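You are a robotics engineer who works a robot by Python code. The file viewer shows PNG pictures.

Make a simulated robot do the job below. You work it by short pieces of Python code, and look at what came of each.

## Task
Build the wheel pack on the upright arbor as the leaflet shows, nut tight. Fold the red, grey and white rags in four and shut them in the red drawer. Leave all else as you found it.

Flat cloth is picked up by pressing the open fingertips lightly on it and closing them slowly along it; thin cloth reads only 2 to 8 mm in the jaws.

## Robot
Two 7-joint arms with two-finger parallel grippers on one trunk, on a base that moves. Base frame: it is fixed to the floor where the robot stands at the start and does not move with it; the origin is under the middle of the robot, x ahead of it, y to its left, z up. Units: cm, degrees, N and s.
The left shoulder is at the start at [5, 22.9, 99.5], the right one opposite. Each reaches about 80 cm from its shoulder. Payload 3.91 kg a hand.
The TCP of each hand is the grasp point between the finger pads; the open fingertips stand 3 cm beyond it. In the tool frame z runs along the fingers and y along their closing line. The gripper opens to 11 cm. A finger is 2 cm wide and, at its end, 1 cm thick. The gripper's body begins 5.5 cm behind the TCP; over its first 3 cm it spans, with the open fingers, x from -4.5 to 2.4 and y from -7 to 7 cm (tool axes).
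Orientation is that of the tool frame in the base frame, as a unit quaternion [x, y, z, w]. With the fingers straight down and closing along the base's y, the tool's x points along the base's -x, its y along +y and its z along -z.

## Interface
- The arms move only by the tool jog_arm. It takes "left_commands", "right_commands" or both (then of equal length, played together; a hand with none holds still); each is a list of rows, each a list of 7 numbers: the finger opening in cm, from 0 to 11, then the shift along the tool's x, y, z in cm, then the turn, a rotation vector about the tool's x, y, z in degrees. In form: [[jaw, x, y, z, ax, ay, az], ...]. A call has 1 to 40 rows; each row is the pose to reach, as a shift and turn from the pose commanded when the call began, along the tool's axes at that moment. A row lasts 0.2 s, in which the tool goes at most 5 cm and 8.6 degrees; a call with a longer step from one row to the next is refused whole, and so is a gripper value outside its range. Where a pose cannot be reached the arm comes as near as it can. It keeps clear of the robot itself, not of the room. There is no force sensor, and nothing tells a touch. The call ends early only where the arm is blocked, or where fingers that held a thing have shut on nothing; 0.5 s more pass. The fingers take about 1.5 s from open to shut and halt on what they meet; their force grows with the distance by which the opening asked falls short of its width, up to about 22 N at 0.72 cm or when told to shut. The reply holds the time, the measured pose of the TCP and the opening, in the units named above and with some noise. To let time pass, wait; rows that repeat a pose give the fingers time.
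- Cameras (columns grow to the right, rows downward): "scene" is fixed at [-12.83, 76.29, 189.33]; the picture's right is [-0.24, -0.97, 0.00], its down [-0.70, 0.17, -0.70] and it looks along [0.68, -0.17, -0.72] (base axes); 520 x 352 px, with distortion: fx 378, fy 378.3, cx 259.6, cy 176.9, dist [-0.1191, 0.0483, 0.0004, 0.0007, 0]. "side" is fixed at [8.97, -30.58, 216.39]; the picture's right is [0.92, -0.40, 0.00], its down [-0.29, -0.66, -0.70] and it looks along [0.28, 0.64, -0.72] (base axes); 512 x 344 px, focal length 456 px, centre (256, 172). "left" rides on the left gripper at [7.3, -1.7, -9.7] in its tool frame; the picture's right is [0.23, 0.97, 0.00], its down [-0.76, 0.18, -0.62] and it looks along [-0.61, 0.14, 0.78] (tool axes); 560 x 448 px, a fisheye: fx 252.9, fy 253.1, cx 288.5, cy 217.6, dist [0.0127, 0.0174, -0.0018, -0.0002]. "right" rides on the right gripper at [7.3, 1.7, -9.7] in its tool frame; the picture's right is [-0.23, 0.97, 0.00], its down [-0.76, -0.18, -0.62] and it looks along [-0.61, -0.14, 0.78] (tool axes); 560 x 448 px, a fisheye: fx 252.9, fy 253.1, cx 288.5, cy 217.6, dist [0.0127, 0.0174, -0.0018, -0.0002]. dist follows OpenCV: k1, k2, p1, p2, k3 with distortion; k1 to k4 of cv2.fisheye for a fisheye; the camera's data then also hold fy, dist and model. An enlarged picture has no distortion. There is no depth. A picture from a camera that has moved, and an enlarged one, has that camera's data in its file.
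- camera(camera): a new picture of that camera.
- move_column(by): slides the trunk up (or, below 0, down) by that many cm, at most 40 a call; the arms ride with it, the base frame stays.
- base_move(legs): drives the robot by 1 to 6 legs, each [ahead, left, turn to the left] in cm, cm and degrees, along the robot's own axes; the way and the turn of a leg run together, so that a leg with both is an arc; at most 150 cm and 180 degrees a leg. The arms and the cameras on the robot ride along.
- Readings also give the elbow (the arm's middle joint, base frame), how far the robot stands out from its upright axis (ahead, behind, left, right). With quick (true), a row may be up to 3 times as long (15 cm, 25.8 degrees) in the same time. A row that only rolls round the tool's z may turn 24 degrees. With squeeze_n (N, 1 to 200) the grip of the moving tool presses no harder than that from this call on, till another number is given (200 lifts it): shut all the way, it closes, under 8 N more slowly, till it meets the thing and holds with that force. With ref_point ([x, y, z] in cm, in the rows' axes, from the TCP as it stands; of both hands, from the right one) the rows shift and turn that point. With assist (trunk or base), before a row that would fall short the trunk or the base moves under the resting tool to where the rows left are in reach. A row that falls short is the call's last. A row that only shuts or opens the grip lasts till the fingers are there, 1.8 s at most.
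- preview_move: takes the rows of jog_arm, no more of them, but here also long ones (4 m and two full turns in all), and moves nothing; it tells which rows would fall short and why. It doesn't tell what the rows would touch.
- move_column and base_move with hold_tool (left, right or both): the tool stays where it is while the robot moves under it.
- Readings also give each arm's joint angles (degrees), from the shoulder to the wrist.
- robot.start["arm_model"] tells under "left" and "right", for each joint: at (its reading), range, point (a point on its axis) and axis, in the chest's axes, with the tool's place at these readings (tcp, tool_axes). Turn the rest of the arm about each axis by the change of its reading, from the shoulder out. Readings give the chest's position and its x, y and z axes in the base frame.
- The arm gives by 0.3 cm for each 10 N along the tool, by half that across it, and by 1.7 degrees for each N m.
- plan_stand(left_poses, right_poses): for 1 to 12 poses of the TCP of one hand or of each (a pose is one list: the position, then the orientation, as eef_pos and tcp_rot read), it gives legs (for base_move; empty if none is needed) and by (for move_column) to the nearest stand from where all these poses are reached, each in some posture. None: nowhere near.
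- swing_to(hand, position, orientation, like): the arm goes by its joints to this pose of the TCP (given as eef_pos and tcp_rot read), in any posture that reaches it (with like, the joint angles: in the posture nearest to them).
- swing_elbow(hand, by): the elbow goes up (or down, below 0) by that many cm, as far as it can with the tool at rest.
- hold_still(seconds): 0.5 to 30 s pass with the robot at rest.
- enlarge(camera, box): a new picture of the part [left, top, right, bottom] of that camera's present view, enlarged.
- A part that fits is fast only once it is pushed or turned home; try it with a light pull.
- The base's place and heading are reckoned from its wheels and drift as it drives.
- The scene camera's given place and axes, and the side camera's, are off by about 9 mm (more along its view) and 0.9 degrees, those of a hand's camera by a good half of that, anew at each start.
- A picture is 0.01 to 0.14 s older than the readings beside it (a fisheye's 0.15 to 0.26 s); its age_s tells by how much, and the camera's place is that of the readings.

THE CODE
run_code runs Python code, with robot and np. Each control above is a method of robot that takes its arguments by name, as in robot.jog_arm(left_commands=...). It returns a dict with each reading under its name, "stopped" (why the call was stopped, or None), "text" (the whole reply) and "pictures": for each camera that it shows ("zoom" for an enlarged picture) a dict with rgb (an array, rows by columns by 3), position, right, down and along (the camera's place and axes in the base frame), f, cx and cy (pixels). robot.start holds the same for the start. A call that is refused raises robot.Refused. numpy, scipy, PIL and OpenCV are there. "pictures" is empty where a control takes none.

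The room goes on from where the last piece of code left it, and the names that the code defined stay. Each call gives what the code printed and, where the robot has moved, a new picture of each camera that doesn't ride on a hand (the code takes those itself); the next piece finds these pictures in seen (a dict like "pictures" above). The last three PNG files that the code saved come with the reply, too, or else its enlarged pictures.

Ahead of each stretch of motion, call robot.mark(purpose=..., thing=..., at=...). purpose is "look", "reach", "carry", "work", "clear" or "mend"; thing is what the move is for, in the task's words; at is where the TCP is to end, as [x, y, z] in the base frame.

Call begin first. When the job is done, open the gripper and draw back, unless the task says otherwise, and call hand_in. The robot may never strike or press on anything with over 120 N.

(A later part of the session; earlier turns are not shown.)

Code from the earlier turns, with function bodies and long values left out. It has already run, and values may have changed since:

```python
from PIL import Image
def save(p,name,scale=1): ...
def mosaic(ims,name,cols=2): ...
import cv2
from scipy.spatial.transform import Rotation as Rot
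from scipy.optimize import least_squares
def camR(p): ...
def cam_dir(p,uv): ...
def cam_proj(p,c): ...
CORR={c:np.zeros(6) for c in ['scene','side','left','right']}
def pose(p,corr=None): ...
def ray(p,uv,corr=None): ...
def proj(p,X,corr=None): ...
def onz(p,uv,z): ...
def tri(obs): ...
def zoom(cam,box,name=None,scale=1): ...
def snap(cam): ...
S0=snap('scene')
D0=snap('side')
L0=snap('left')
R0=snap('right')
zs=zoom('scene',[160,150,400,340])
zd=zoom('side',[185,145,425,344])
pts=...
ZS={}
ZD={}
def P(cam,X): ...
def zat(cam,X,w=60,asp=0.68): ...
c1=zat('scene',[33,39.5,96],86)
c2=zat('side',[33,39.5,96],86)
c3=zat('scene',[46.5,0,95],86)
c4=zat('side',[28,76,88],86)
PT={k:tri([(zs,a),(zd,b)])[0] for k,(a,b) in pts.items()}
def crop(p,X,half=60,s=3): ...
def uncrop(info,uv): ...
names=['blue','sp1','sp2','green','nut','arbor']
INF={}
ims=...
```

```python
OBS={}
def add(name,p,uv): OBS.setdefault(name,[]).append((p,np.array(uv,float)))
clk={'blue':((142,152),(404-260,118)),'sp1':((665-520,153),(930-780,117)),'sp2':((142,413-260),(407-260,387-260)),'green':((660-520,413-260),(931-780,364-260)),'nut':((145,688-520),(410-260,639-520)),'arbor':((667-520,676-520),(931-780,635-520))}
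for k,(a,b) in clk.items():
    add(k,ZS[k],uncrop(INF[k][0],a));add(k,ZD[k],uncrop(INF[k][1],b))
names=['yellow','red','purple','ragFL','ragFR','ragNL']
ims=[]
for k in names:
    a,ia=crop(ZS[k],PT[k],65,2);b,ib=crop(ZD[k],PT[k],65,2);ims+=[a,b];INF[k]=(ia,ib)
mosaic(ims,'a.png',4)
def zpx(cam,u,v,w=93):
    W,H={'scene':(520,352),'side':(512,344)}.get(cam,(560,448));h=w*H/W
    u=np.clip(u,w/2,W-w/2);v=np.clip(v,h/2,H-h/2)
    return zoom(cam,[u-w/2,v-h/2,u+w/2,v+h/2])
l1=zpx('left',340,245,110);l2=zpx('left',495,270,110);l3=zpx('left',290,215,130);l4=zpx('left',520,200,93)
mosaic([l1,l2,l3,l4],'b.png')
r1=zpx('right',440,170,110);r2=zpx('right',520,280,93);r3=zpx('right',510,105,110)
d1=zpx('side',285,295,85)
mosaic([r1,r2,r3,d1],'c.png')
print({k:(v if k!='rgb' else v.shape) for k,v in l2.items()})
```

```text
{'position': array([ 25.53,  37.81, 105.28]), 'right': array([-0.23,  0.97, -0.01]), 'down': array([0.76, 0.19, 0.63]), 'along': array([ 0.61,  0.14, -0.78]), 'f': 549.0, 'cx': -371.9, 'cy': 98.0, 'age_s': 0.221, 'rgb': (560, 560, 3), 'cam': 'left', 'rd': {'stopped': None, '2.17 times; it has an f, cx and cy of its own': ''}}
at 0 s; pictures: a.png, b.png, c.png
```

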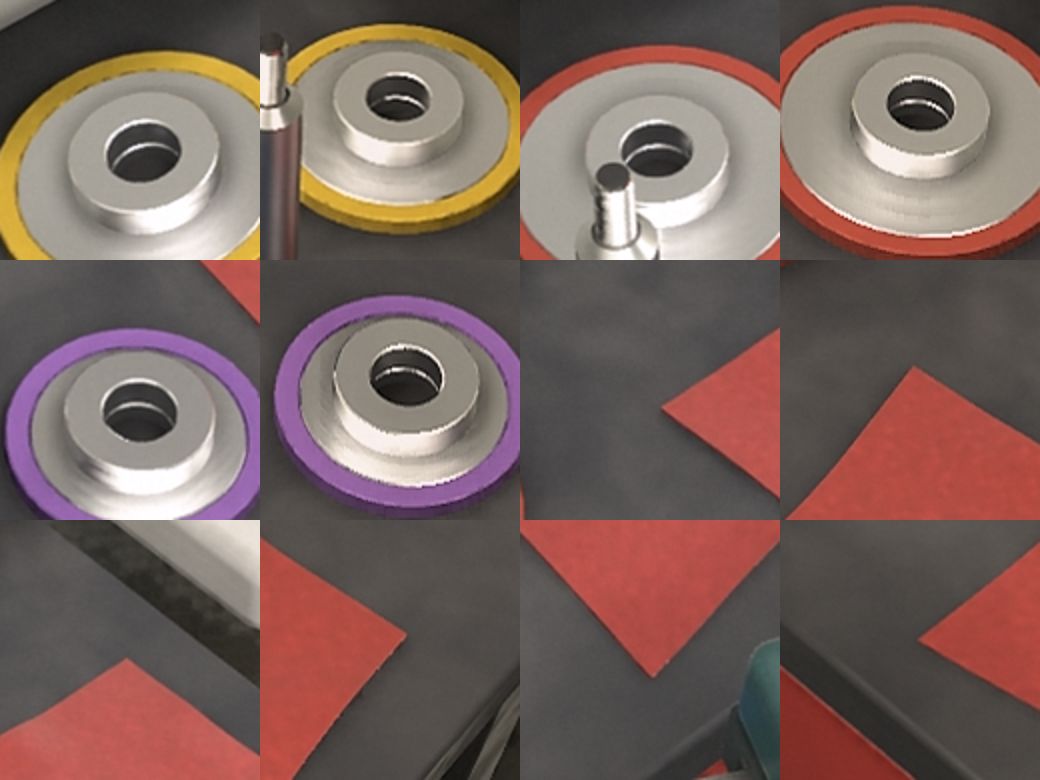

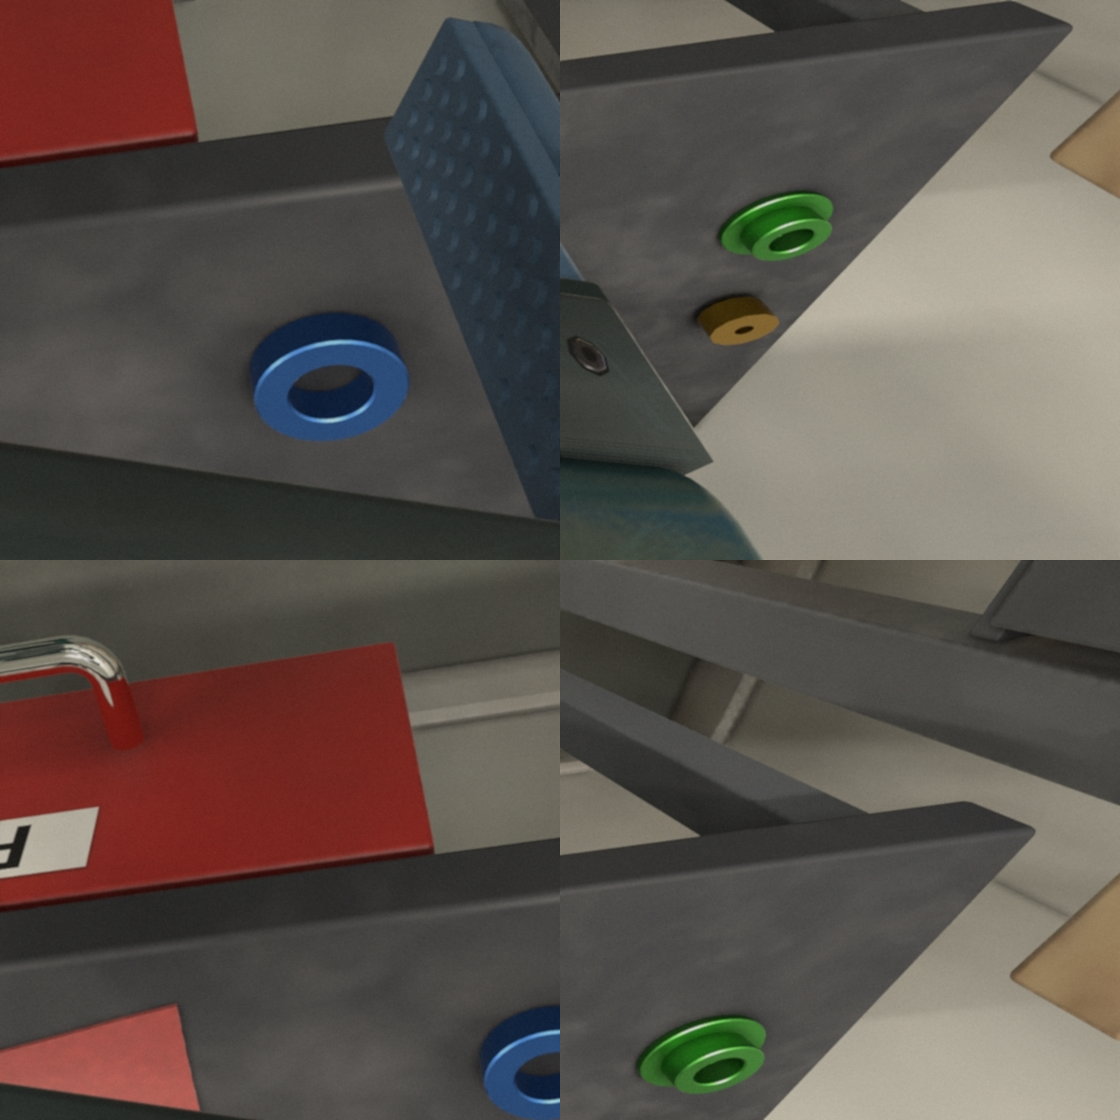

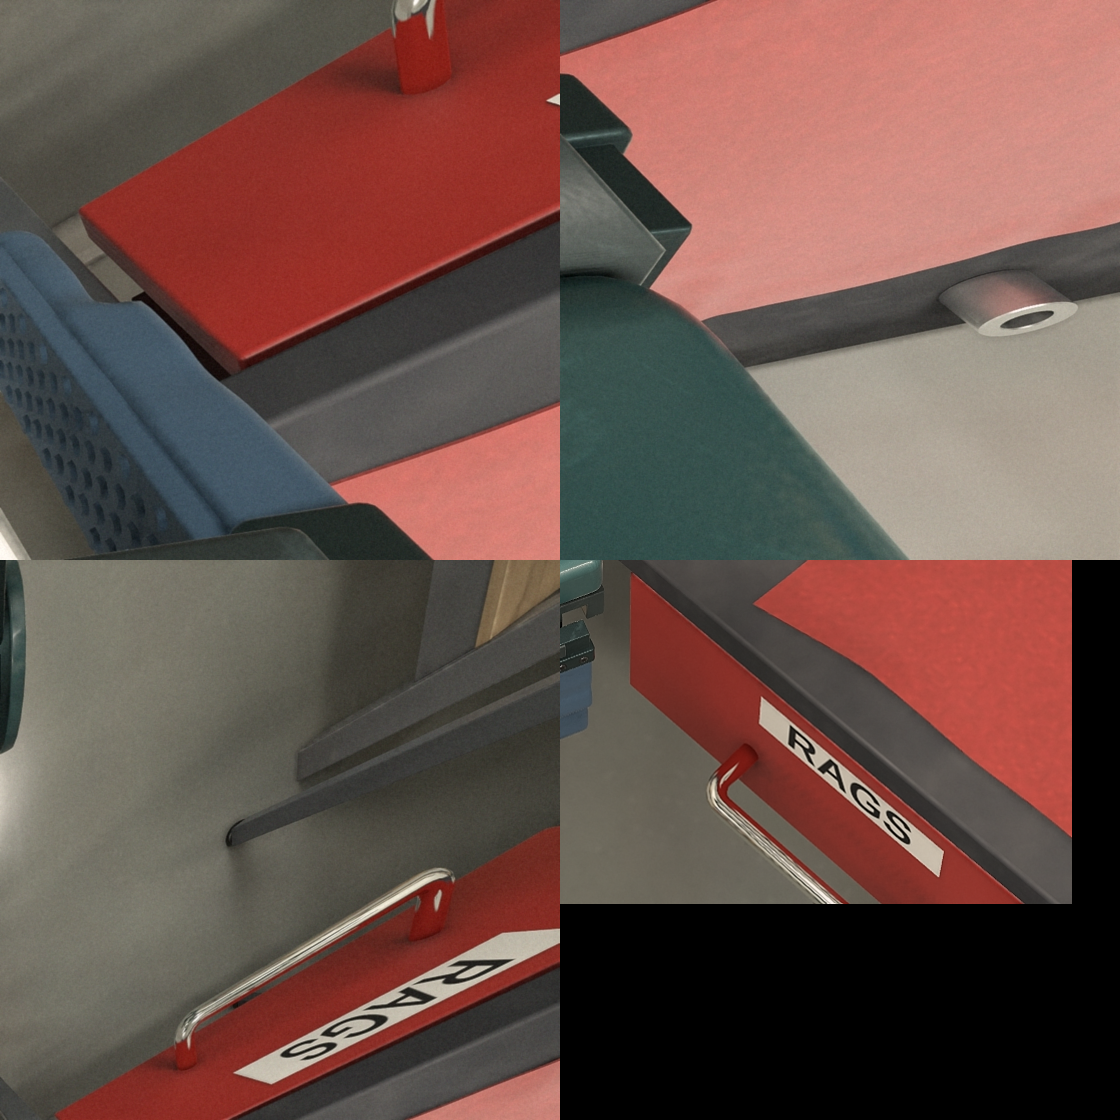

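```python
clk={'yellow':((143,150),(398-260,96)),'red':((657-520,147),(921-780,103)),'purple':((140,410-260),(407-260,375-260)),'ragFL':((661-520,409-260),(914-780,366-260)),'ragFR':((128,658-520),(408-260,635-520)),'ragNL':((654-520,678-520),(918-780,640-520))}
for k,(a,b) in clk.items():
    add(k,ZS[k],uncrop(INF[k][0],a));add(k,ZD[k],uncrop(INF[k][1],b))
add('blue',l1,(331,391));add('green',l2,(791.5-560,239));add('nut',l2,(744-560,329.5));add('ragNL',l3,(178,1005-560))
add('sp2',r2,(1028-560,319))
add('labBL',l3,(99,807-560));add('labTL',l3,(87,866-560));add('labBL',r3,(502,932-560));add('labBR',r3,(234,1073-560));add('labTR',r3,(271,1084-560))
add('labTL',d1,(761-560,697-560));add('labBL',d1,(759-560,725-560));add('labTR',d1,(944-560,851-560));add('labBR',d1,(941-560,877-560))
add('drBL',l3,(396,644-560));add('drBL',d1,(631-560,684-560));add('drBL',c1,(44,287))
add('wood',l4,(1011-560,976-560));add('wood',c4,(839-520,386-353))
add('tabNL',l4,(1034-560,830-560));add('tabNL',c4,(787-520,513-353))
s1=zpx('scene',75,240,86);s2=zpx('scene',355,85,86);s3=zpx('scene',235,140,86);s4=zpx('scene',215,325,86)
mosaic([s1,s2,s3,s4],'a.png')
e1=zpx('side',190,75,85);e2=zpx('side',430,205,95);e3=zpx('side',290,115,85);e4=zpx('side',300,40,85)
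mosaic([e1,e2,e3,e4],'b.png')
f1=zpx('left',178,170,60);f2=zpx('left',383,210,60);f3=zpx('right',190,200,60);f4=zpx('right',385,160,60)
mosaic([f1,f2,f3,f4],'c.png')
```

```text
at 0 s; pictures: a.png, b.png, c.png
```

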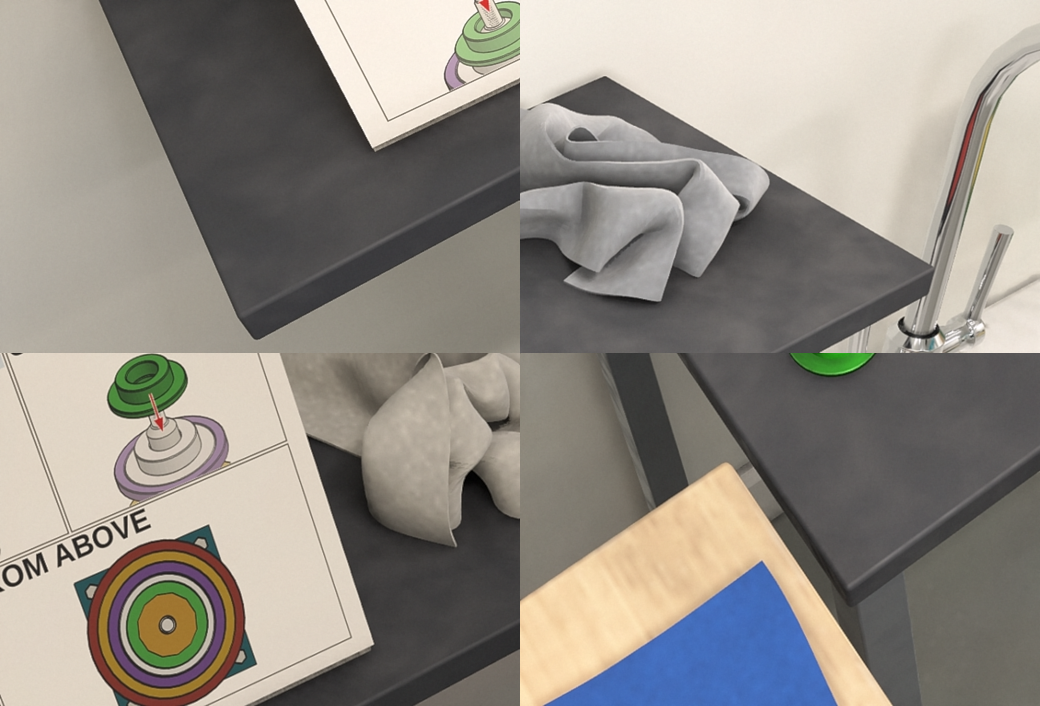

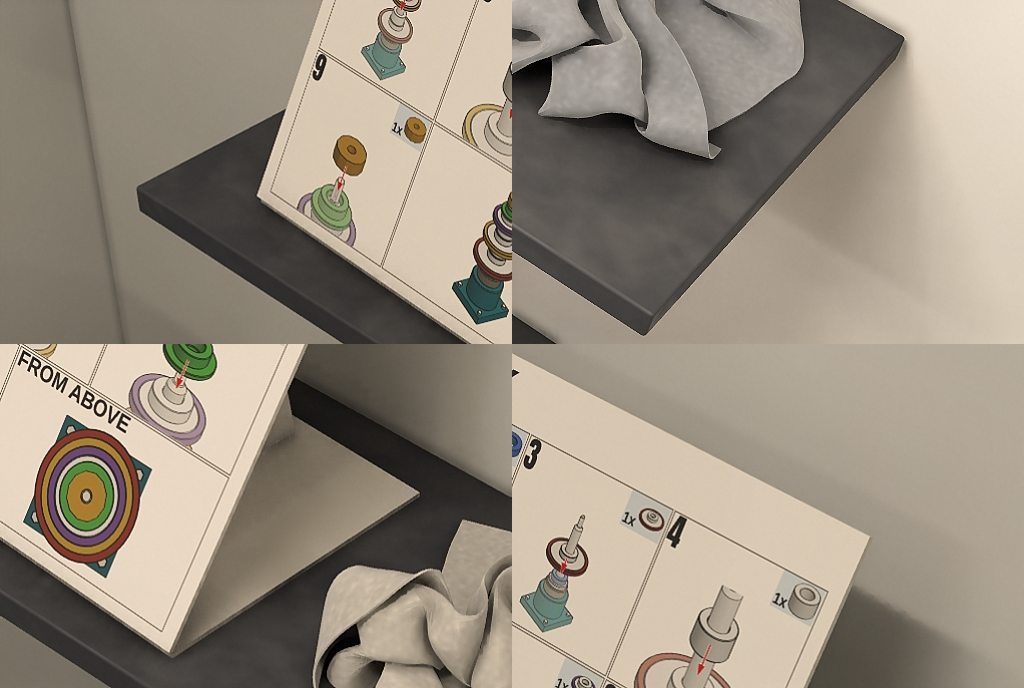

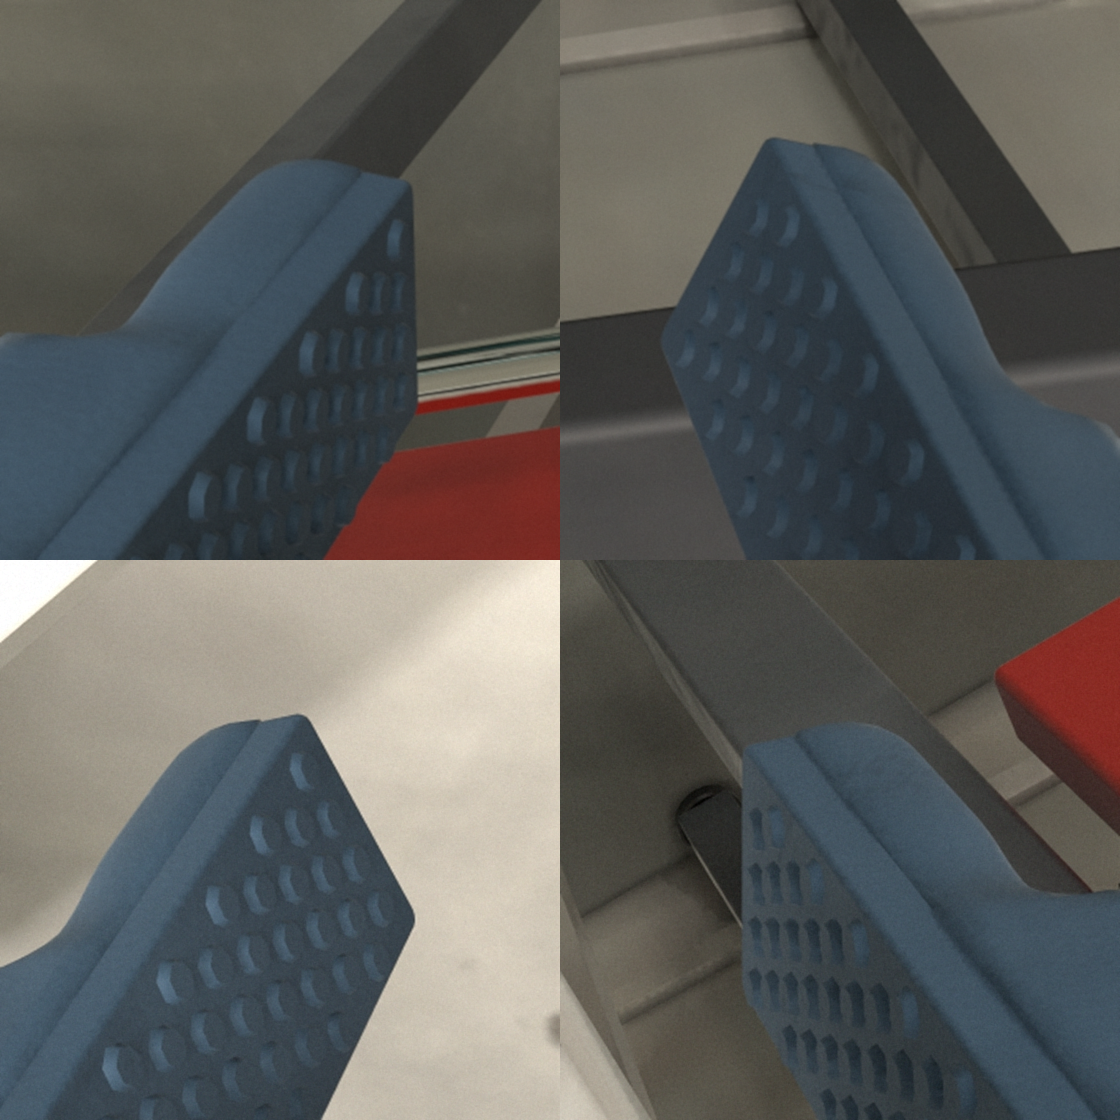

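```python
add('leafBL',s1,(389,121));add('leafBL',e1,(270,196))
add('leafBR',s3,(351,637-353));add('leafBR',e3,(167,627-344))
add('leafC',s3,(167.5,625-353));add('leafC',e3,(86,496-344))
add('shNL',s1,(239,318));add('shNL',e1,(137,188))
add('shFR',s2,(606-520,76));add('shFR',e2,(905-512,37))
add('shNR',s2,(935-520,267));add('shNR',e2,(651-512,316))
add('wood',s4,(726-520,463-353));add('tabNL',s4,(847-520,590-353))
add('blueC',s4,(762-520,560-353));add('blueC',c4,(761-520,417-353))
st=robot.start
def TR(rd,h): return np.array(rd[h+'_eef_pos'],float),Rot.from_quat(rd[h+'_tcp_rot']).as_matrix()
# finger observations: (picture, uv, hand, reading, tool point, sigma cm)
FO=[(f1,(411,180),'left',st,(1,-5.5,3),.04),(f1,(417,412),'left',st,(-1,-5.5,3),.04),(f2,(211,135),'left',st,(1,5.5,3),.04),(f2,(100,343),'left',st,(-1,5.5,3),.04),
(f3,(303,152),'right',st,(1,-5.5,3),.04),(f3,(417,361),'right',st,(-1,-5.5,3),.04),(f4,(185,184),'right',st,(1,5.5,3),.04),(f4,(184,440),'right',st,(-1,5.5,3),.04),
(c1,(169,245),'left',st,(0,6.2,3),.3),(c2,(300,294),'left',st,(0,-6.2,3),.3),(c3,(153,247),'right',st,(0.,6.2,3),.4),(c3,(316,184),'right',st,(-1,-5.5,3),.3),(c3,(337,208),'right',st,(1,-5.5,3),.3)]
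cams=['scene','side','left','right']
LEVEL=[['ragFL','ragFR','ragNL'],['yellow','red','purple'],['shNL','shFR','shNR'],['labBL','labBR'],['labTL','labTR'],['leafBL','leafBR']]
SIG={'wood':.25,'tabNL':.2,'shNL':.15,'shFR':.15,'shNR':.15,'drBL':.2}
def bundle(verbose=True):
    keys=[k for k in OBS if len(OBS[k])>1]
    X0=np.array([tri(OBS[k])[0] for k in keys])
    pre={k:[(p,cam_dir(p,uv)[0],camR(p)) for p,uv in OBS[k]] for k in keys}
    preF=[(p,cam_dir(p,uv)[0],camR(p),TR(rd,h),np.array(t,float),s) for p,uv,h,rd,t,s in FO]
    def res(x):
        C={c:x[6*i:6*i+6] for i,c in enumerate(cams)};RC={c:Rot.from_rotvec(C[c][3:]).as_matrix() for c in cams}
        X=dict(zip(keys,x[24:].reshape(-1,3)));out=[]
        def rr(p,d,R,Xp):
            c=p['cam'];o=p['position']+R@C[c][:3];dd=R@RC[c]@d;return np.cross(dd,Xp-o)
        for k in keys:
            for p,d,R in pre[k]:
                s=SIG.get(k,.06)
                if p['cam'] in('left','right'): s=np.hypot(s,p.get('sig',.2))
                out+=list(rr(p,d,R,X[k])/s)
        for p,d,R,(t,Rt),tp,s in preF: out+=list(rr(p,d,R,t+Rt@tp)/s)
        for g in LEVEL:
            for a in g[1:]: out.append((X[a][2]-X[g[0]][2])/.07)
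        for c in cams:
            m=1 if c in('scene','side') else .55
            out+=list(C[c][:3]/(np.array([.5,.5,.9])*m))+list(C[c][3:]/np.radians(.55*m))
        return np.array(out)
    s=least_squares(res,np.r_[np.concatenate([CORR[c] for c in cams]),X0.ravel()],loss='soft_l1')
    for i,c in enumerate(cams): CORR[c]=s.x[6*i:6*i+6]
    X=dict(zip(keys,s.x[24:].reshape(-1,3)))
    if verbose:
        for c in cams: print(c,CORR[c][:3],np.degrees(CORR[c][3:]))
        for k in keys: print(k,X[k],np.array([np.linalg.norm(np.cross(ray(p,uv)[1][0],X[k]-ray(p,uv)[0])) for p,uv in OBS[k]]))
        print(np.array([np.linalg.norm(np.cross(ray(p,uv)[1][0],TR(rd,h)[0]+TR(rd,h)[1]@np.array(t)-ray(p,uv)[0])) for p,uv,h,rd,t,s in FO]))
    return X
XP=bundle()
```

```text
scene [-1.14  0.1  -0.58] [-0.06 -0.25  0.38]
side [ 0.02 -0.    0.01] [-0.35 -0.08 -0.48]
left [ 0.24 -0.27  0.14] [0.12 0.23 0.47]
right [0.33 0.22 0.28] [ 0.04 -0.06 -0.42]
blue [46.08 50.85 86.17] [0.01 0.   0.05]
sp1 [44.94 58.87 87.2 ] [0.02 0.02]
sp2 [80.91 46.21 87.24] [0.02 0.02 0.29]
green [42.   75.73 86.62] [0.02 0.04 0.18]
nut [50.01 80.39 86.88] [0.02 0.02 0.09]
arbor [ 54.25  65.62 106.26] [0.02 0.02]
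yellow [64.99 78.63 87.08] [0.01 0.02]
red [70.54 61.37 87.09] [0.02 0.01]
purple [58.66 50.92 87.06] [0.02 0.02]
ragFL [72.59 51.43 85.38] [0.02 0.02]
ragFR [84.12 25.73 85.39] [0.03 0.03]
ragNL [46.49 40.18 85.37] [0.   0.01 0.14]
labBL [45.72 37.08 77.83] [0.28 0.11 0.01]
labTL [45.75 37.12 80.83] [0.23 0.01]
labBR [50.91 25.12 77.83] [0.1  0.01]
labTR [50.82 25.14 80.83] [0.1  0.01]
drBL [41.87 46.35 70.08] [0.28 0.06 0.09]
wood [34.16 82.22 89.25] [2.69 0.38 0.23]
tabNL [28.74 77.59 84.91] [0.12 0.1  0.05]
leafBL [ 41.49 101.   124.21] [0.07 0.11]
leafBR [ 55.9   63.38 124.23] [0.17 0.14]
leafC [ 54.77  71.08 127.51] [0. 0.]
shNL [ 34.82 106.26 123.06] [0.04 0.03]
shFR [ 94.96  27.33 123.06] [0.03 0.03]
shNR [ 72.02  17.69 123.06] [0.11 0.1 ]
blueC [28.78 81.1  90.45] [0.04 0.04]
[0.01 0.05 0.04 0.02 0.01 0.03 0.   0.02 0.79 0.29 0.57 0.3  0.31]
at 0 s; pictures: none, as the robot has not moved
```

```python
OBS['wood']=[o for o in OBS['wood'] if o[0]['cam']!='left']
XP=bundle(False)
for c in cams: print(c,CORR[c][:3],np.degrees(CORR[c][3:]))
d=XP['shNR']-XP['shNL'];print('heading shelf',np.degrees(np.arctan2(d[0],-d[1])))
d=XP['labBR']-XP['labBL'];print('heading label',np.degrees(np.arctan2(d[0],-d[1])))
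HD=22.9
RT=Rot.from_euler('z',HD,degrees=True).as_matrix()
def T(X): return np.array(X,float)@RT       # base -> table axes
def B(X): return np.array(X,float)@RT.T     # table axes -> base
for k in XP: print(k,T(XP[k]))
print('tabFR',T(onz(D0,(1047/2.5,638/2.5),85.2)),'tabNR',T(onz(S0,(985/2.5,530/2.5),85.2)),'tabFL',T(onz(S0,(398/2.5,592/2.5),85.2)))
print('sink back',T(tri([(S0,(853/2.5,355/2.5)),(D0,(1092/2.5,697/2.5))])[0]))
print('sink corner',T(tri([(c3,(272,668-353)),(R0,(525/2,177/2))])[0]))
print('legs',T(onz(L0,(748/2,175/2),0)),T(onz(L0,(438/2,226/2),0)),T(onz(L0,(382/2,165/2),0)),T(onz(L0,(800/2,160/2),0)))
print('wheels',onz(L0,(200/2,40/2),3),onz(L0,(400/2,40/2),3),onz(R0,(365/2,8/2),3))
print('wood edge',T(onz(D0,(0,830/2.5),90.3)),T(onz(D0,(492/2.5,470/2.5),90.3)))
t,R=TR(st,'left')
def tool_overlay(p,t,R,pts,name,s=2):
    im=np.array(Image.fromarray(p['rgb']).resize((p['rgb'].shape[1]*s,p['rgb'].shape[0]*s),Image.BICUBIC))
    for q in pts:
        u,v=(proj(p,t+R@np.array(q,float))[0]+.5)*s
        cv2.circle(im,(int(u),int(v)),3,(255,255,0),-1);cv2.putText(im,str(q),(int(u)+4,int(v)),0,.4,(255,255,0),1)
    return im
g1=zat('side',[33,39.5,106],100);g2=zat('scene',[46.5,0,104],100)
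a=tool_overlay(g1,t,R,[(7.3,-1.7,-9.7),(0,0,-13.5),(-4.5,0,-8.5),(-6.5,0,-8.5),(-6.5,0,-13),(0,-5.5,3),(0,0,-19),(10,-2,-13)],'')
t2,R2=TR(st,'right')
b=tool_overlay(g2,t2,R2,[(7.3,1.7,-9.7),(0,0,-13.5),(-4.5,0,-8.5),(-6.5,0,-8.5),(-6.5,0,-13),(0,5.5,3),(0,0,-19),(10,2,-13)],'')
save(a,'a.png');save(b,'b.png')
```

```text
scene [-1.18  0.06 -0.58] [-0.06 -0.23  0.41]
side [ 0.01 -0.01 -0.02] [-0.35 -0.06 -0.45]
left [ 0.27 -0.28  0.14] [0.08 0.17 0.41]
right [0.32 0.22 0.28] [ 0.04 -0.06 -0.41]
heading shelf 22.739869412254127
heading label 23.421647981130807
blue [62.24 28.91 86.19]
sp1 [64.33 36.74 87.22]
sp2 [92.51 11.06 87.26]
green [68.18 53.41 86.64]
nut [77.38 54.58 86.9 ]
arbor [ 75.53  39.32 106.28]
yellow [90.49 47.11 87.11]
red [88.87 29.06 87.12]
purple [73.86 24.07 87.08]
ragFL [86.89 19.1  85.4 ]
ragFR [87.49 -9.06 85.41]
ragNL [58.47 18.92 85.39]
labBL [56.55 16.36 77.86]
labTL [56.58 16.39 80.86]
labBR [56.66  3.32 77.85]
labTR [56.59  3.37 80.86]
drBL [56.61 26.4  70.1 ]
wood [63.35 62.35 90.  ]
tabNL [56.7  60.29 84.9 ]
leafBL [ 77.57  76.88 124.24]
leafBR [ 76.18  36.61 124.25]
leafC [ 78.15  44.14 127.53]
shNL [ 73.49  84.32 123.07]
shFR [ 98.1  -11.81 123.08]
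shNR [ 73.22 -11.75 123.08]
blueC [58.1  63.5  90.48]
tabFR [ 98.04 -11.44  85.2 ] tabNR [ 56.39 -11.25  85.2 ] tabFL [97.56 60.18 85.2 ]
sink back [ 92.3  -20.59  88.06]
sink corner [ 38.64 -16.34  86.12]
legs [59.39 57.13  0.  ] [60.09 -8.72  0.  ] [ 43.97 -16.85   0.  ] [56.69 68.89  0.  ]
wheels [ 21.03 -43.21   3.  ] [21.    3.07  3.  ] [ 12.28 -31.33   3.  ]
wood edge [-12.67  60.55  90.3 ] [62.9  62.18 90.3 ]
at 0 s; pictures: a.png, b.png
```

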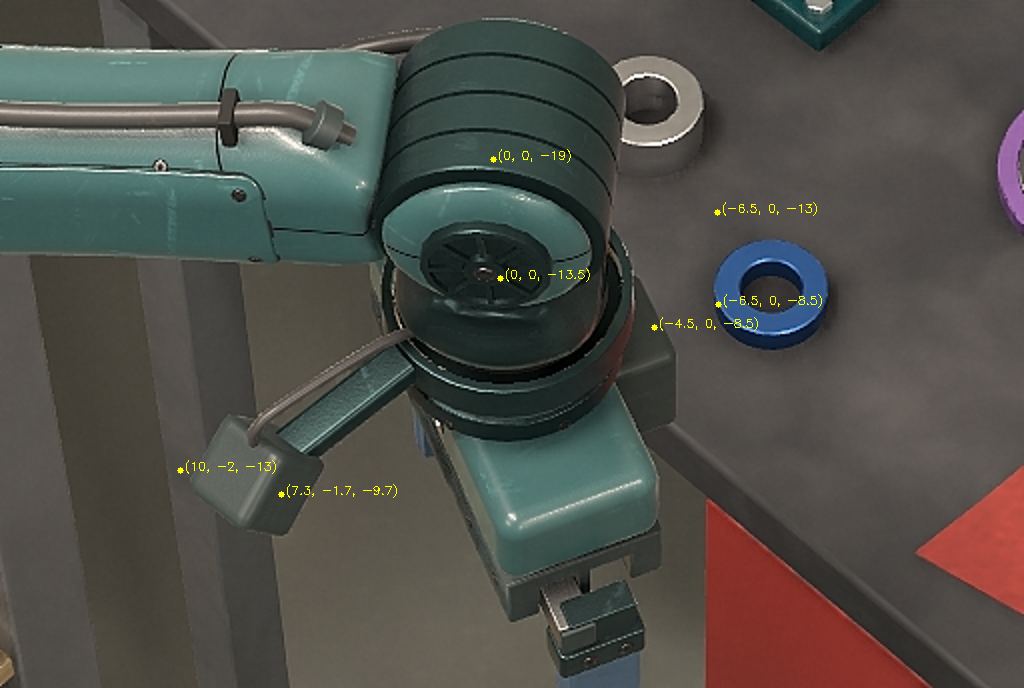

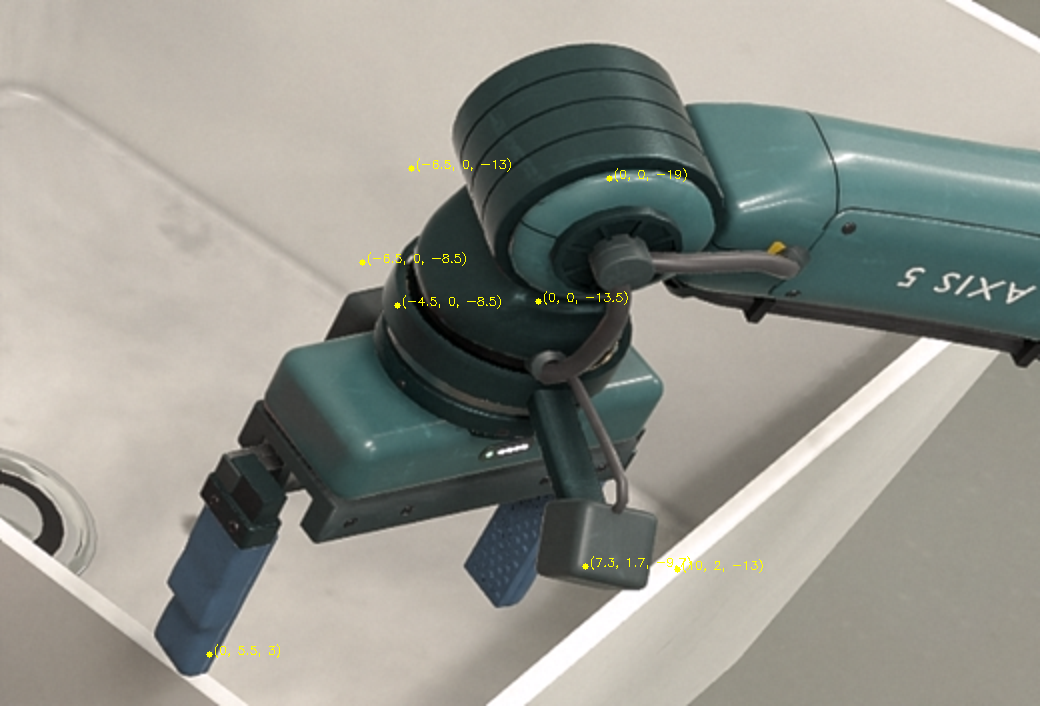

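```python
k1=zoom('left',[60,0,260,160]);k2=zoom('right',[120,0,280,128]);k3=zoom('scene',[360,244,520,352]);k4=zoom('side',[90,236,250,344])
mosaic([k1,k2,k3,k4],'a.png')
print(tri([(L0,(215/2,40/2)),(R0,(365/2,8/2))]))
for X in [(10,0,0),(15,0,0),(20,0,0),(15,20,0),(15,-20,0),(15,20,15),(15,-20,15)]: print(X,proj(L0,X),proj(R0,X))
```

```text
(array([ 20.68, -22.02,  27.43]), array([1.89, 1.89]))
(10, 0, 0) [[199.55  -6.94]] [[264.64 -27.51]]
(15, 0, 0) [[197.41   5.28]] [[267.92 -15.36]]
(20, 0, 0) [[195.42  17.5 ]] [[271.17  -3.08]]
(15, 20, 0) [[248.    10.66]] [[322.96 -25.89]]
(15, -20, 0) [[151.31   4.07]] [[215.07   0.44]]
(15, 20, 15) [[241.1   5.3]] [[328.88 -37.33]]
(15, -20, 15) [[131.48   0.63]] [[202.61  -5.87]]
at 0 s; pictures: a.png
```

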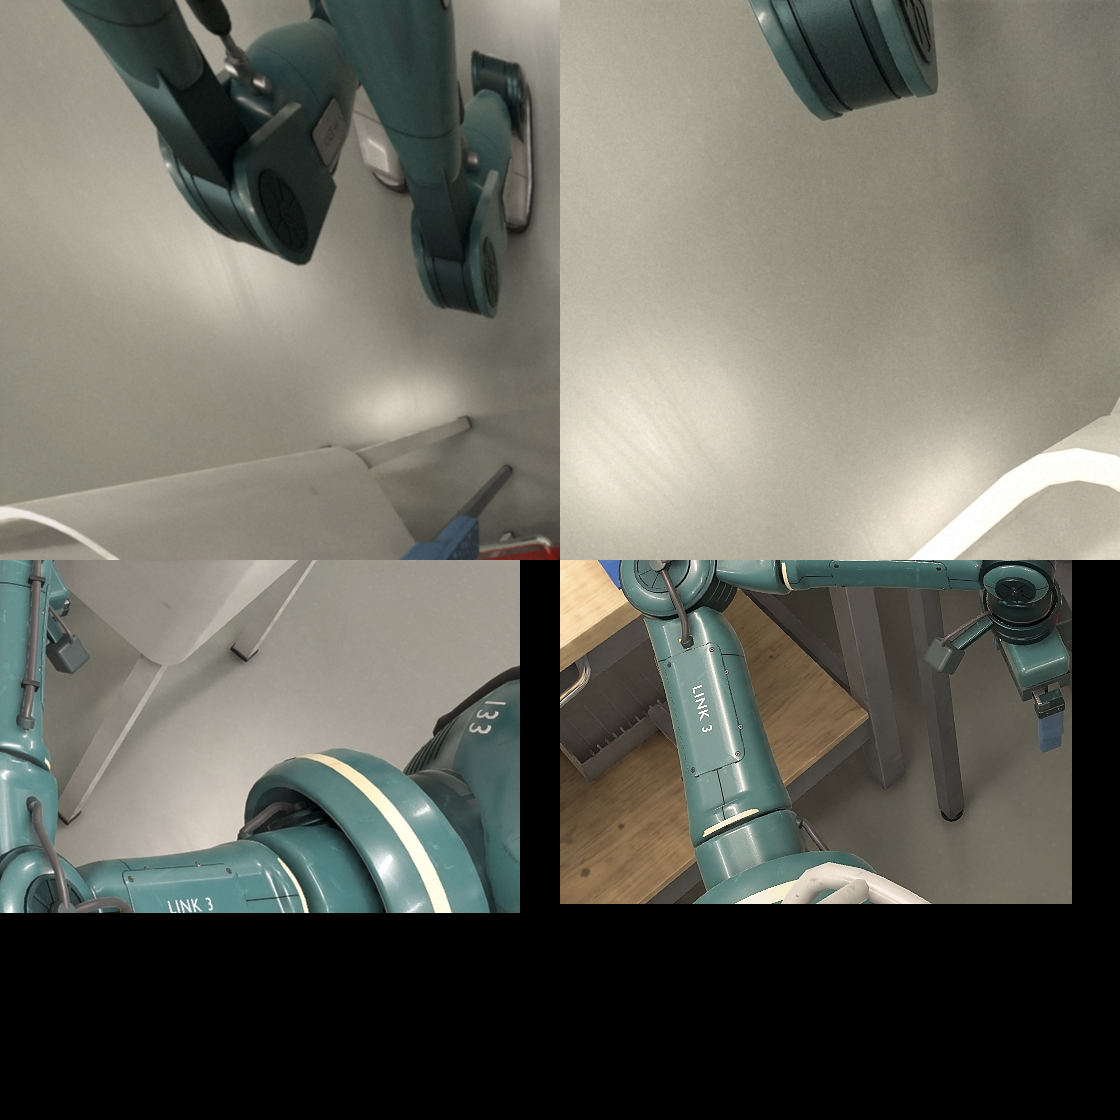

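```python
from scipy.ndimage import map_coordinates, gaussian_filter
def circ(C,r,n=72,N=(0,0,1),a0=0,a1=360):
    N=np.array(N,float);N/=np.linalg.norm(N);e1=np.array([1,0,0.])-N*N[0];e1/=np.linalg.norm(e1);e2=np.cross(N,e1)
    a=np.radians(np.linspace(a0,a1,n,endpoint=False));return np.array(C)+r*(np.outer(np.cos(a),e1)+np.outer(np.sin(a),e2))
def ov(p,curves,center=None,half=80,s=4,marks=()):
    if center is None:
        x0=y0=0;im=Image.fromarray(p['rgb']);im=im.resize((im.width*s,im.height*s),Image.BICUBIC)
    else: im,(x0,y0,s)=crop(p,center,half,s)
    im=np.array(im)
    for c in curves:
        for u,v in proj(p,c):
            if abs(u)<1e4 and abs(v)<1e4: cv2.circle(im,(int((u-x0+.5)*s),int((v-y0+.5)*s)),1,(0,255,255),-1)
    for c in marks:
        u,v=proj(p,c)[0];cv2.drawMarker(im,(int((u-x0+.5)*s),int((v-y0+.5)*s)),(255,0,255),0,12,1)
    return im
def radial(p,C,rs,a0=0,a1=360):
    g=p['rgb'].astype(float);out=[]
    for r in rs:
        uv=proj(p,circ(C,r,120,a0=a0,a1=a1));out.append([map_coordinates(g[...,c],[uv[:,1],uv[:,0]],order=1) for c in range(3)])
    out=np.array(out);return np.median(np.linalg.norm(np.gradient(out,axis=0),axis=1),axis=1)
from scipy.signal import find_peaks
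rs=np.arange(.3,2.9,.02)
for k in ['blue','sp1','sp2','green','nut','yellow','red','purple']:
    o=[]
    for p in (ZS[k],ZD[k]):
        g=radial(p,XP[k],rs);i,_=find_peaks(g,prominence=1.5);o.append([(round(rs[j],2),round(g[j])) for j in i])
    print(k,o)
ZT=85.2
A=XP['arbor'].copy()
def at(X,z): return np.array([X[0],X[1],z])
za=zat('scene',at(A,98),86);zb=zat('side',at(A,98),85)
cur=[circ(at(A,A[2]),.45,24),circ(at(A,104.2),.5,24),circ(at(A,103.6),1,36),circ(at(A,92.6),1,36),circ(at(A,92.6),2.4)]
mosaic([ov(za,cur,at(A,98),130,3),ov(zb,cur,at(A,98),130,3)],'a.png')
ims=[]
for k,r,h in [('sp1',1.9,ZT),('sp2',1.9,ZT),('blue',1.9,ZT),('nut',2,ZT)]:
    for p in (ZS[k],ZD[k]): ims.append(ov(p,[circ(XP[k],r,36),circ(at(XP[k],h),r,36)],XP[k],50,3))
mosaic(ims,'b.png',4)
```

```text
blue [[(np.float64(1.04), 24), (np.float64(1.88), 17)], [(np.float64(1.04), 22), (np.float64(1.88), 15)]]
sp1 [[(np.float64(1.02), 35), (np.float64(1.9), 29)], [(np.float64(1.04), 39), (np.float64(1.88), 22)]]
sp2 [[(np.float64(1.04), 37), (np.float64(1.92), 36)], [(np.float64(1.0), 31), (np.float64(1.1), 35), (np.float64(1.84), 32)]]
green [[(np.float64(1.02), 21), (np.float64(1.8), 9)], [(np.float64(1.02), 17), (np.float64(1.8), 7)]]
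nut [[(np.float64(0.52), 22), (np.float64(1.88), 10)], [(np.float64(0.5), 22), (np.float64(1.84), 11)]]
yellow [[(np.float64(1.0), 25), (np.float64(1.1), 31), (np.float64(2.04), 10)], [(np.float64(1.1), 22), (np.float64(2.06), 9)]]
red [[(np.float64(1.08), 24), (np.float64(2.02), 8)], [(np.float64(1.08), 29), (np.float64(2.04), 10)]]
purple [[(np.float64(0.98), 32), (np.float64(1.1), 26), (np.float64(2.04), 10)], [(np.float64(0.98), 25), (np.float64(1.08), 33), (np.float64(2.04), 17)]]
at 0 s; pictures: a.png, b.png
```

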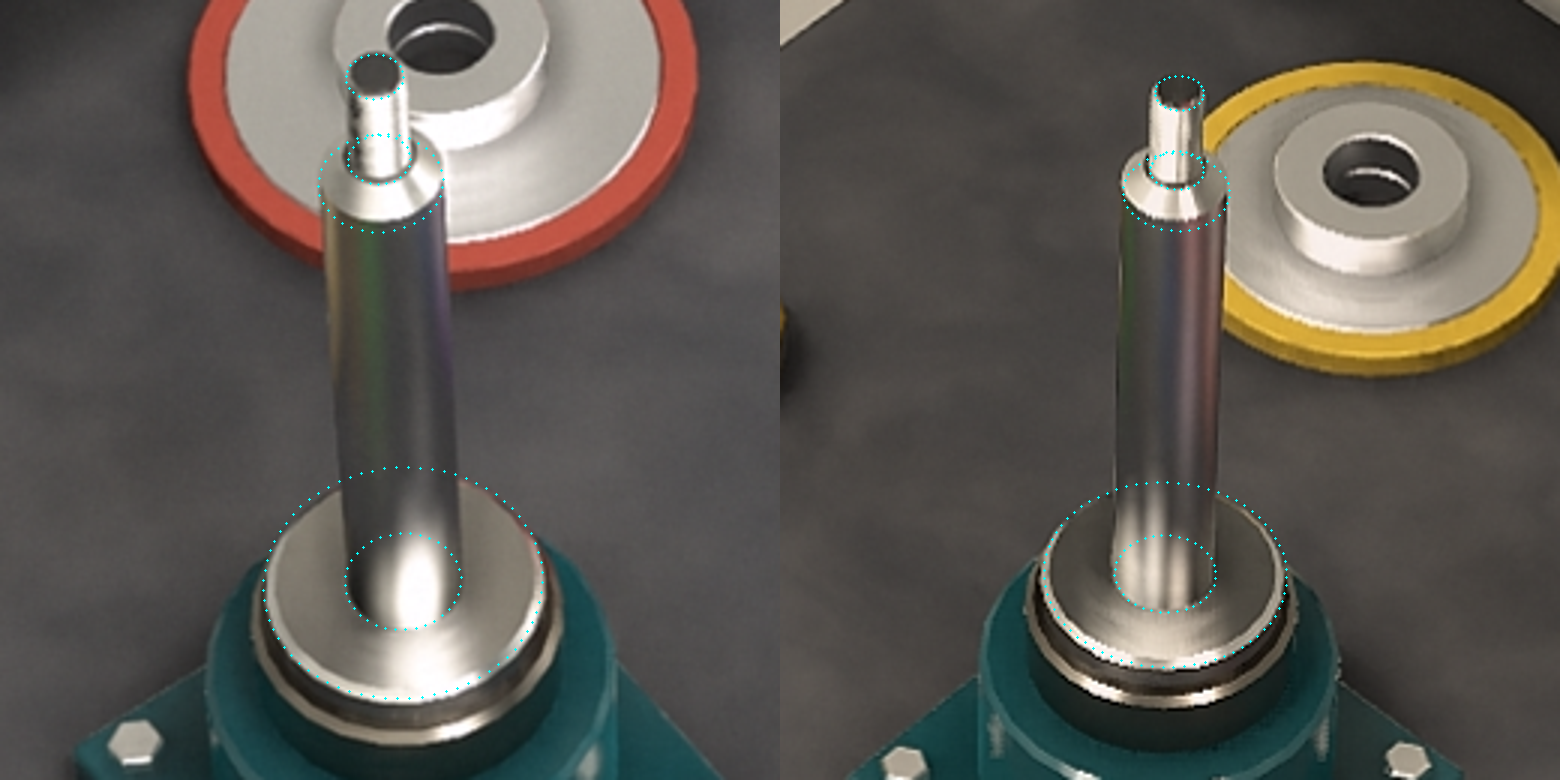

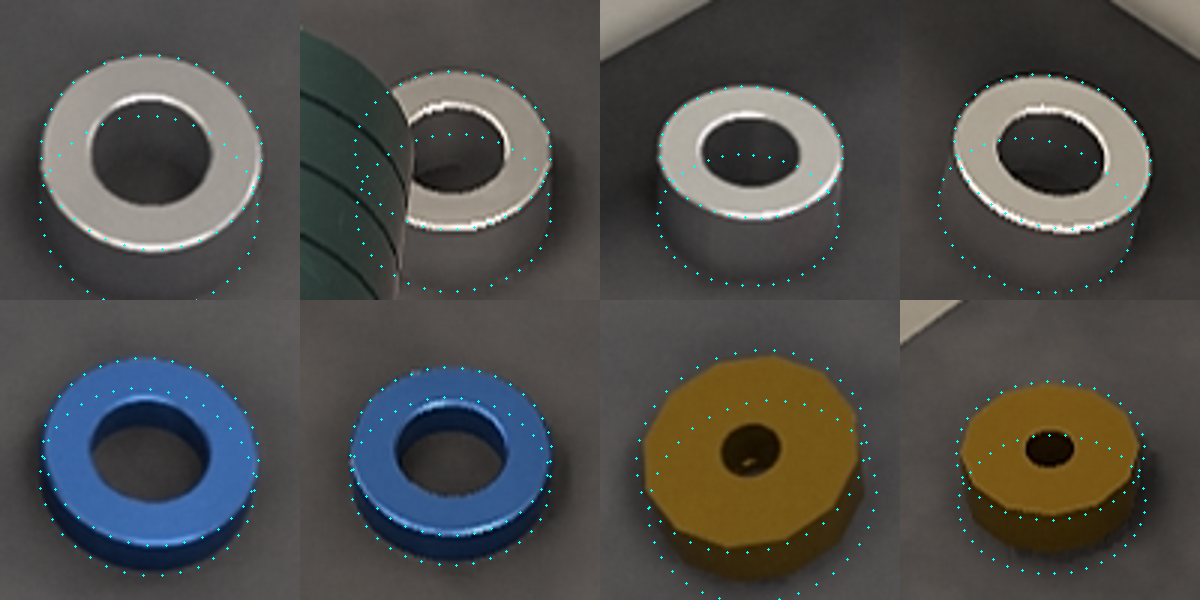

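```python
AM=robot.start['arm_model']
def fk(h,q):
    m=AM[h];R=np.eye(3);t=np.zeros(3);P=[];Ax=[]
    for i in range(7):
        p=np.array(m['point'][i]);a=np.array(m['axis'][i]);a=a/np.linalg.norm(a)
        P.append(R@p+t);Ax.append(R@a)
        Ri=Rot.from_rotvec(a*np.radians(q[i]-m['at'][i])).as_matrix()
        t=t+R@(p-Ri@p);R=R@Ri
    return R@np.array(m['tcp'])+t,R@np.array(m['tool_axes']).T,np.array(P),np.array(Ax)
def ik(h,pos,Rt,q0,n=60,center=0.0):
    q=np.array(q0,float);lim=np.array(AM[h]['range'])
    for it in range(n):
        p,R,P,Ax=fk(h,q)
        e=np.r_[pos-p,20*Rot.from_matrix(Rt@R.T).as_rotvec()]
        if np.linalg.norm(e)<.02 and (center==0 or it>n-10): break
        J=np.r_[np.cross(Ax,p-P).T,20*Ax.T]
        Ji=J.T@np.linalg.inv(J@J.T+.5*np.eye(6))
        dq=Ji@e
        if center and it<n-10:
            x=(q-lim.mean(1))/(np.ptp(lim,axis=1)/2);dq+=(np.eye(7)-Ji@J)@(-center*x**5)
        dq*=min(1,.3/max(np.abs(dq).max(),1e-9))
        q=np.clip(q+np.degrees(dq),lim[:,0]+1,lim[:,1]-1)
    return q,np.linalg.norm(e),P
def ori(psi,tilt,roll=0):
    # table axes: psi = azimuth the fingers lean to, tilt from straight down, roll about the fingers
    return (Rot.from_euler('z',psi,degrees=True)*Rot.from_euler('y',180-tilt,degrees=True)*Rot.from_euler('z',roll,degrees=True)).as_matrix()
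print(ori(0,45))
TP={k:T(XP[k]) for k in XP}
for h in('left','right'): print(fk(h,st[h+'_joint angles'])[0])
def test(stand,h,seq,q):
    o=np.array(stand,float)
    for name,p,R in seq:
        q,e,P=ik(h,p-o,R,q,80,.3);print('%-8s'%name,np.round(q),'err %.2f'%e,'elbow',np.round(P[3]+o),'wrist',np.round(P[5]+o))
    return q
def gp(k,psi,z,tilt=45): 
    R=ori(psi,tilt);return (k,at(TP[k],z)-R@np.array([.7,0,2.6]),R)
for stand in [(20,15,108),(20,15,115)]:
    print(stand)
    test(stand,'left',[gp('blue',-30,85.7),gp('arbor',-20,107.5),gp('arbor',-20,93),gp('red',10,86.2),gp('sp1',-30,86),gp('yellow',-20,86.2),gp('sp2',-15,86),gp('purple',-10,86.2),gp('green',0,86),gp('nut',-10,86),gp('arbor',0,106),gp('arbor',45,106),gp('arbor',0,106),gp('arbor',-55,106)],st['left_joint angles'])
```

```text
[[-0.71  0.    0.71]
 [ 0.    1.    0.  ]
 [-0.71  0.   -0.71]]
[32.86 39.59 -3.9 ]
[46.5   0.16 -6.53]
(20, 15, 108)
blue     [-54. 134.  32. 139.  23. -39.  97.] err 0.00 elbow [ 44.  60. 120.] wrist [ 49.  36. 101.]
arbor    [-16. 146.   8. 106. -18.  19. 166.] err 4.34 elbow [ 34.  55. 132.] wrist [ 61.  48. 122.]
arbor    [-43. 130.  31. 113.  72. -25.  52.] err 0.00 elbow [ 40.  61. 122.] wrist [ 62.  44. 109.]
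red      [-65. 146.  53.  82.  59. -50.  93.] err 17.45 elbow [ 50.  54. 118.] wrist [ 74.  38. 110.]
sp1      [-41. 121.  18. 133.  32. -24.  76.] err 0.00 elbow [ 37.  64. 119.] wrist [ 52.  44. 102.]
yellow   [-65. 146.  21.  64.   4.  17. 128.] err 3.84 elbow [ 49.  55. 117.] wrist [ 76.  55. 103.]
sp2      [-65. 146.  58.  76.  60. -39.  81.] err 33.73 elbow [ 50.  54. 118.] wrist [ 75.  39. 113.]
purple   [-65. 146.  53. 115.  44. -53.  99.] err 5.37 elbow [ 50.  54. 118.] wrist [ 60.  29. 104.]
green    [-25. 105.   5. 122.  44. -35.  67.] err 0.00 elbow [ 30.  68. 114.] wrist [ 53.  53. 102.]
nut      [-46. 124.  15.  98.  77. -11.  41.] err 0.00 elbow [ 39.  63. 119.] wrist [ 63.  57. 102.]
arbor    [-36. 132.  48. 110.  83. -54.  62.] err 0.00 elbow [ 39.  60. 125.] wrist [ 61.  39. 122.]
arbor    [-50. 146.  62.  97.  79. -92. 103.] err 2.15 elbow [ 46.  54. 124.] wrist [ 65.  31. 122.]
arbor    [-36. 132.  48. 110.  83. -54.  62.] err 0.00 elbow [ 39.  60. 125.] wrist [ 61.  39. 122.]
arbor    [-48. 123.  56.  89. 136. -55. -36.] err 0.00 elbow [ 39.  63. 119.] wrist [ 67.  51. 122.]
(20, 15, 115)
blue     [-65. 141.  28. 133.   2. -42. 114.] err 0.83 elbow [ 48.  57. 124.] wrist [ 50.  36. 102.]
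arbor    [-22. 146.   3. 111.  14.   7. 134.] err 5.41 elbow [ 37.  55. 138.] wrist [ 61.  49. 121.]
arbor    [-53. 133.  28. 111.  44. -20.  77.] err 0.00 elbow [ 43.  60. 127.] wrist [ 62.  44. 109.]
red      [-65. 146.  46.  82.  50. -46. 106.] err 22.69 elbow [ 50.  54. 125.] wrist [ 73.  40. 113.]
sp1      [-58. 126.  19. 128.   1. -26. 103.] err 0.00 elbow [ 42.  63. 123.] wrist [ 52.  44. 102.]
yellow   [-65. 146.  22.  63.  25.  13. 105.] err 12.21 elbow [ 49.  55. 124.] wrist [ 76.  55. 110.]
sp2      [-65. 146.  52.  78.  47. -36.  96.] err 37.77 elbow [ 50.  54. 125.] wrist [ 75.  40. 117.]
purple   [-65. 146.  45. 113.  30. -51. 113.] err 12.17 elbow [ 50.  54. 125.] wrist [ 61.  32. 108.]
green    [-47. 112.  10. 118.  16. -30.  98.] err 0.00 elbow [ 35.  66. 122.] wrist [ 53.  53. 102.]
nut      [-60. 125.  20.  94.  26.  -8.  90.] err 0.00 elbow [ 42.  63. 122.] wrist [ 63.  57. 102.]
arbor    [-41. 133.  42. 114.  70. -48.  74.] err 0.00 elbow [ 41.  60. 131.] wrist [ 61.  39. 122.]
arbor    [-57. 146.  59. 102.  73. -88. 111.] err 1.82 elbow [ 48.  54. 129.] wrist [ 65.  30. 122.]
arbor    [-41. 133.  42. 114.  70. -48.  74.] err 0.00 elbow [ 41.  60. 131.] wrist [ 61.  39. 122.]
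arbor    [-52. 122.  50.  94. 136. -45. -41.] err 0.00 elbow [ 40.  63. 125.] wrist [ 67.  51. 122.]
at 0 s; pictures: none, as the robot has not moved
```

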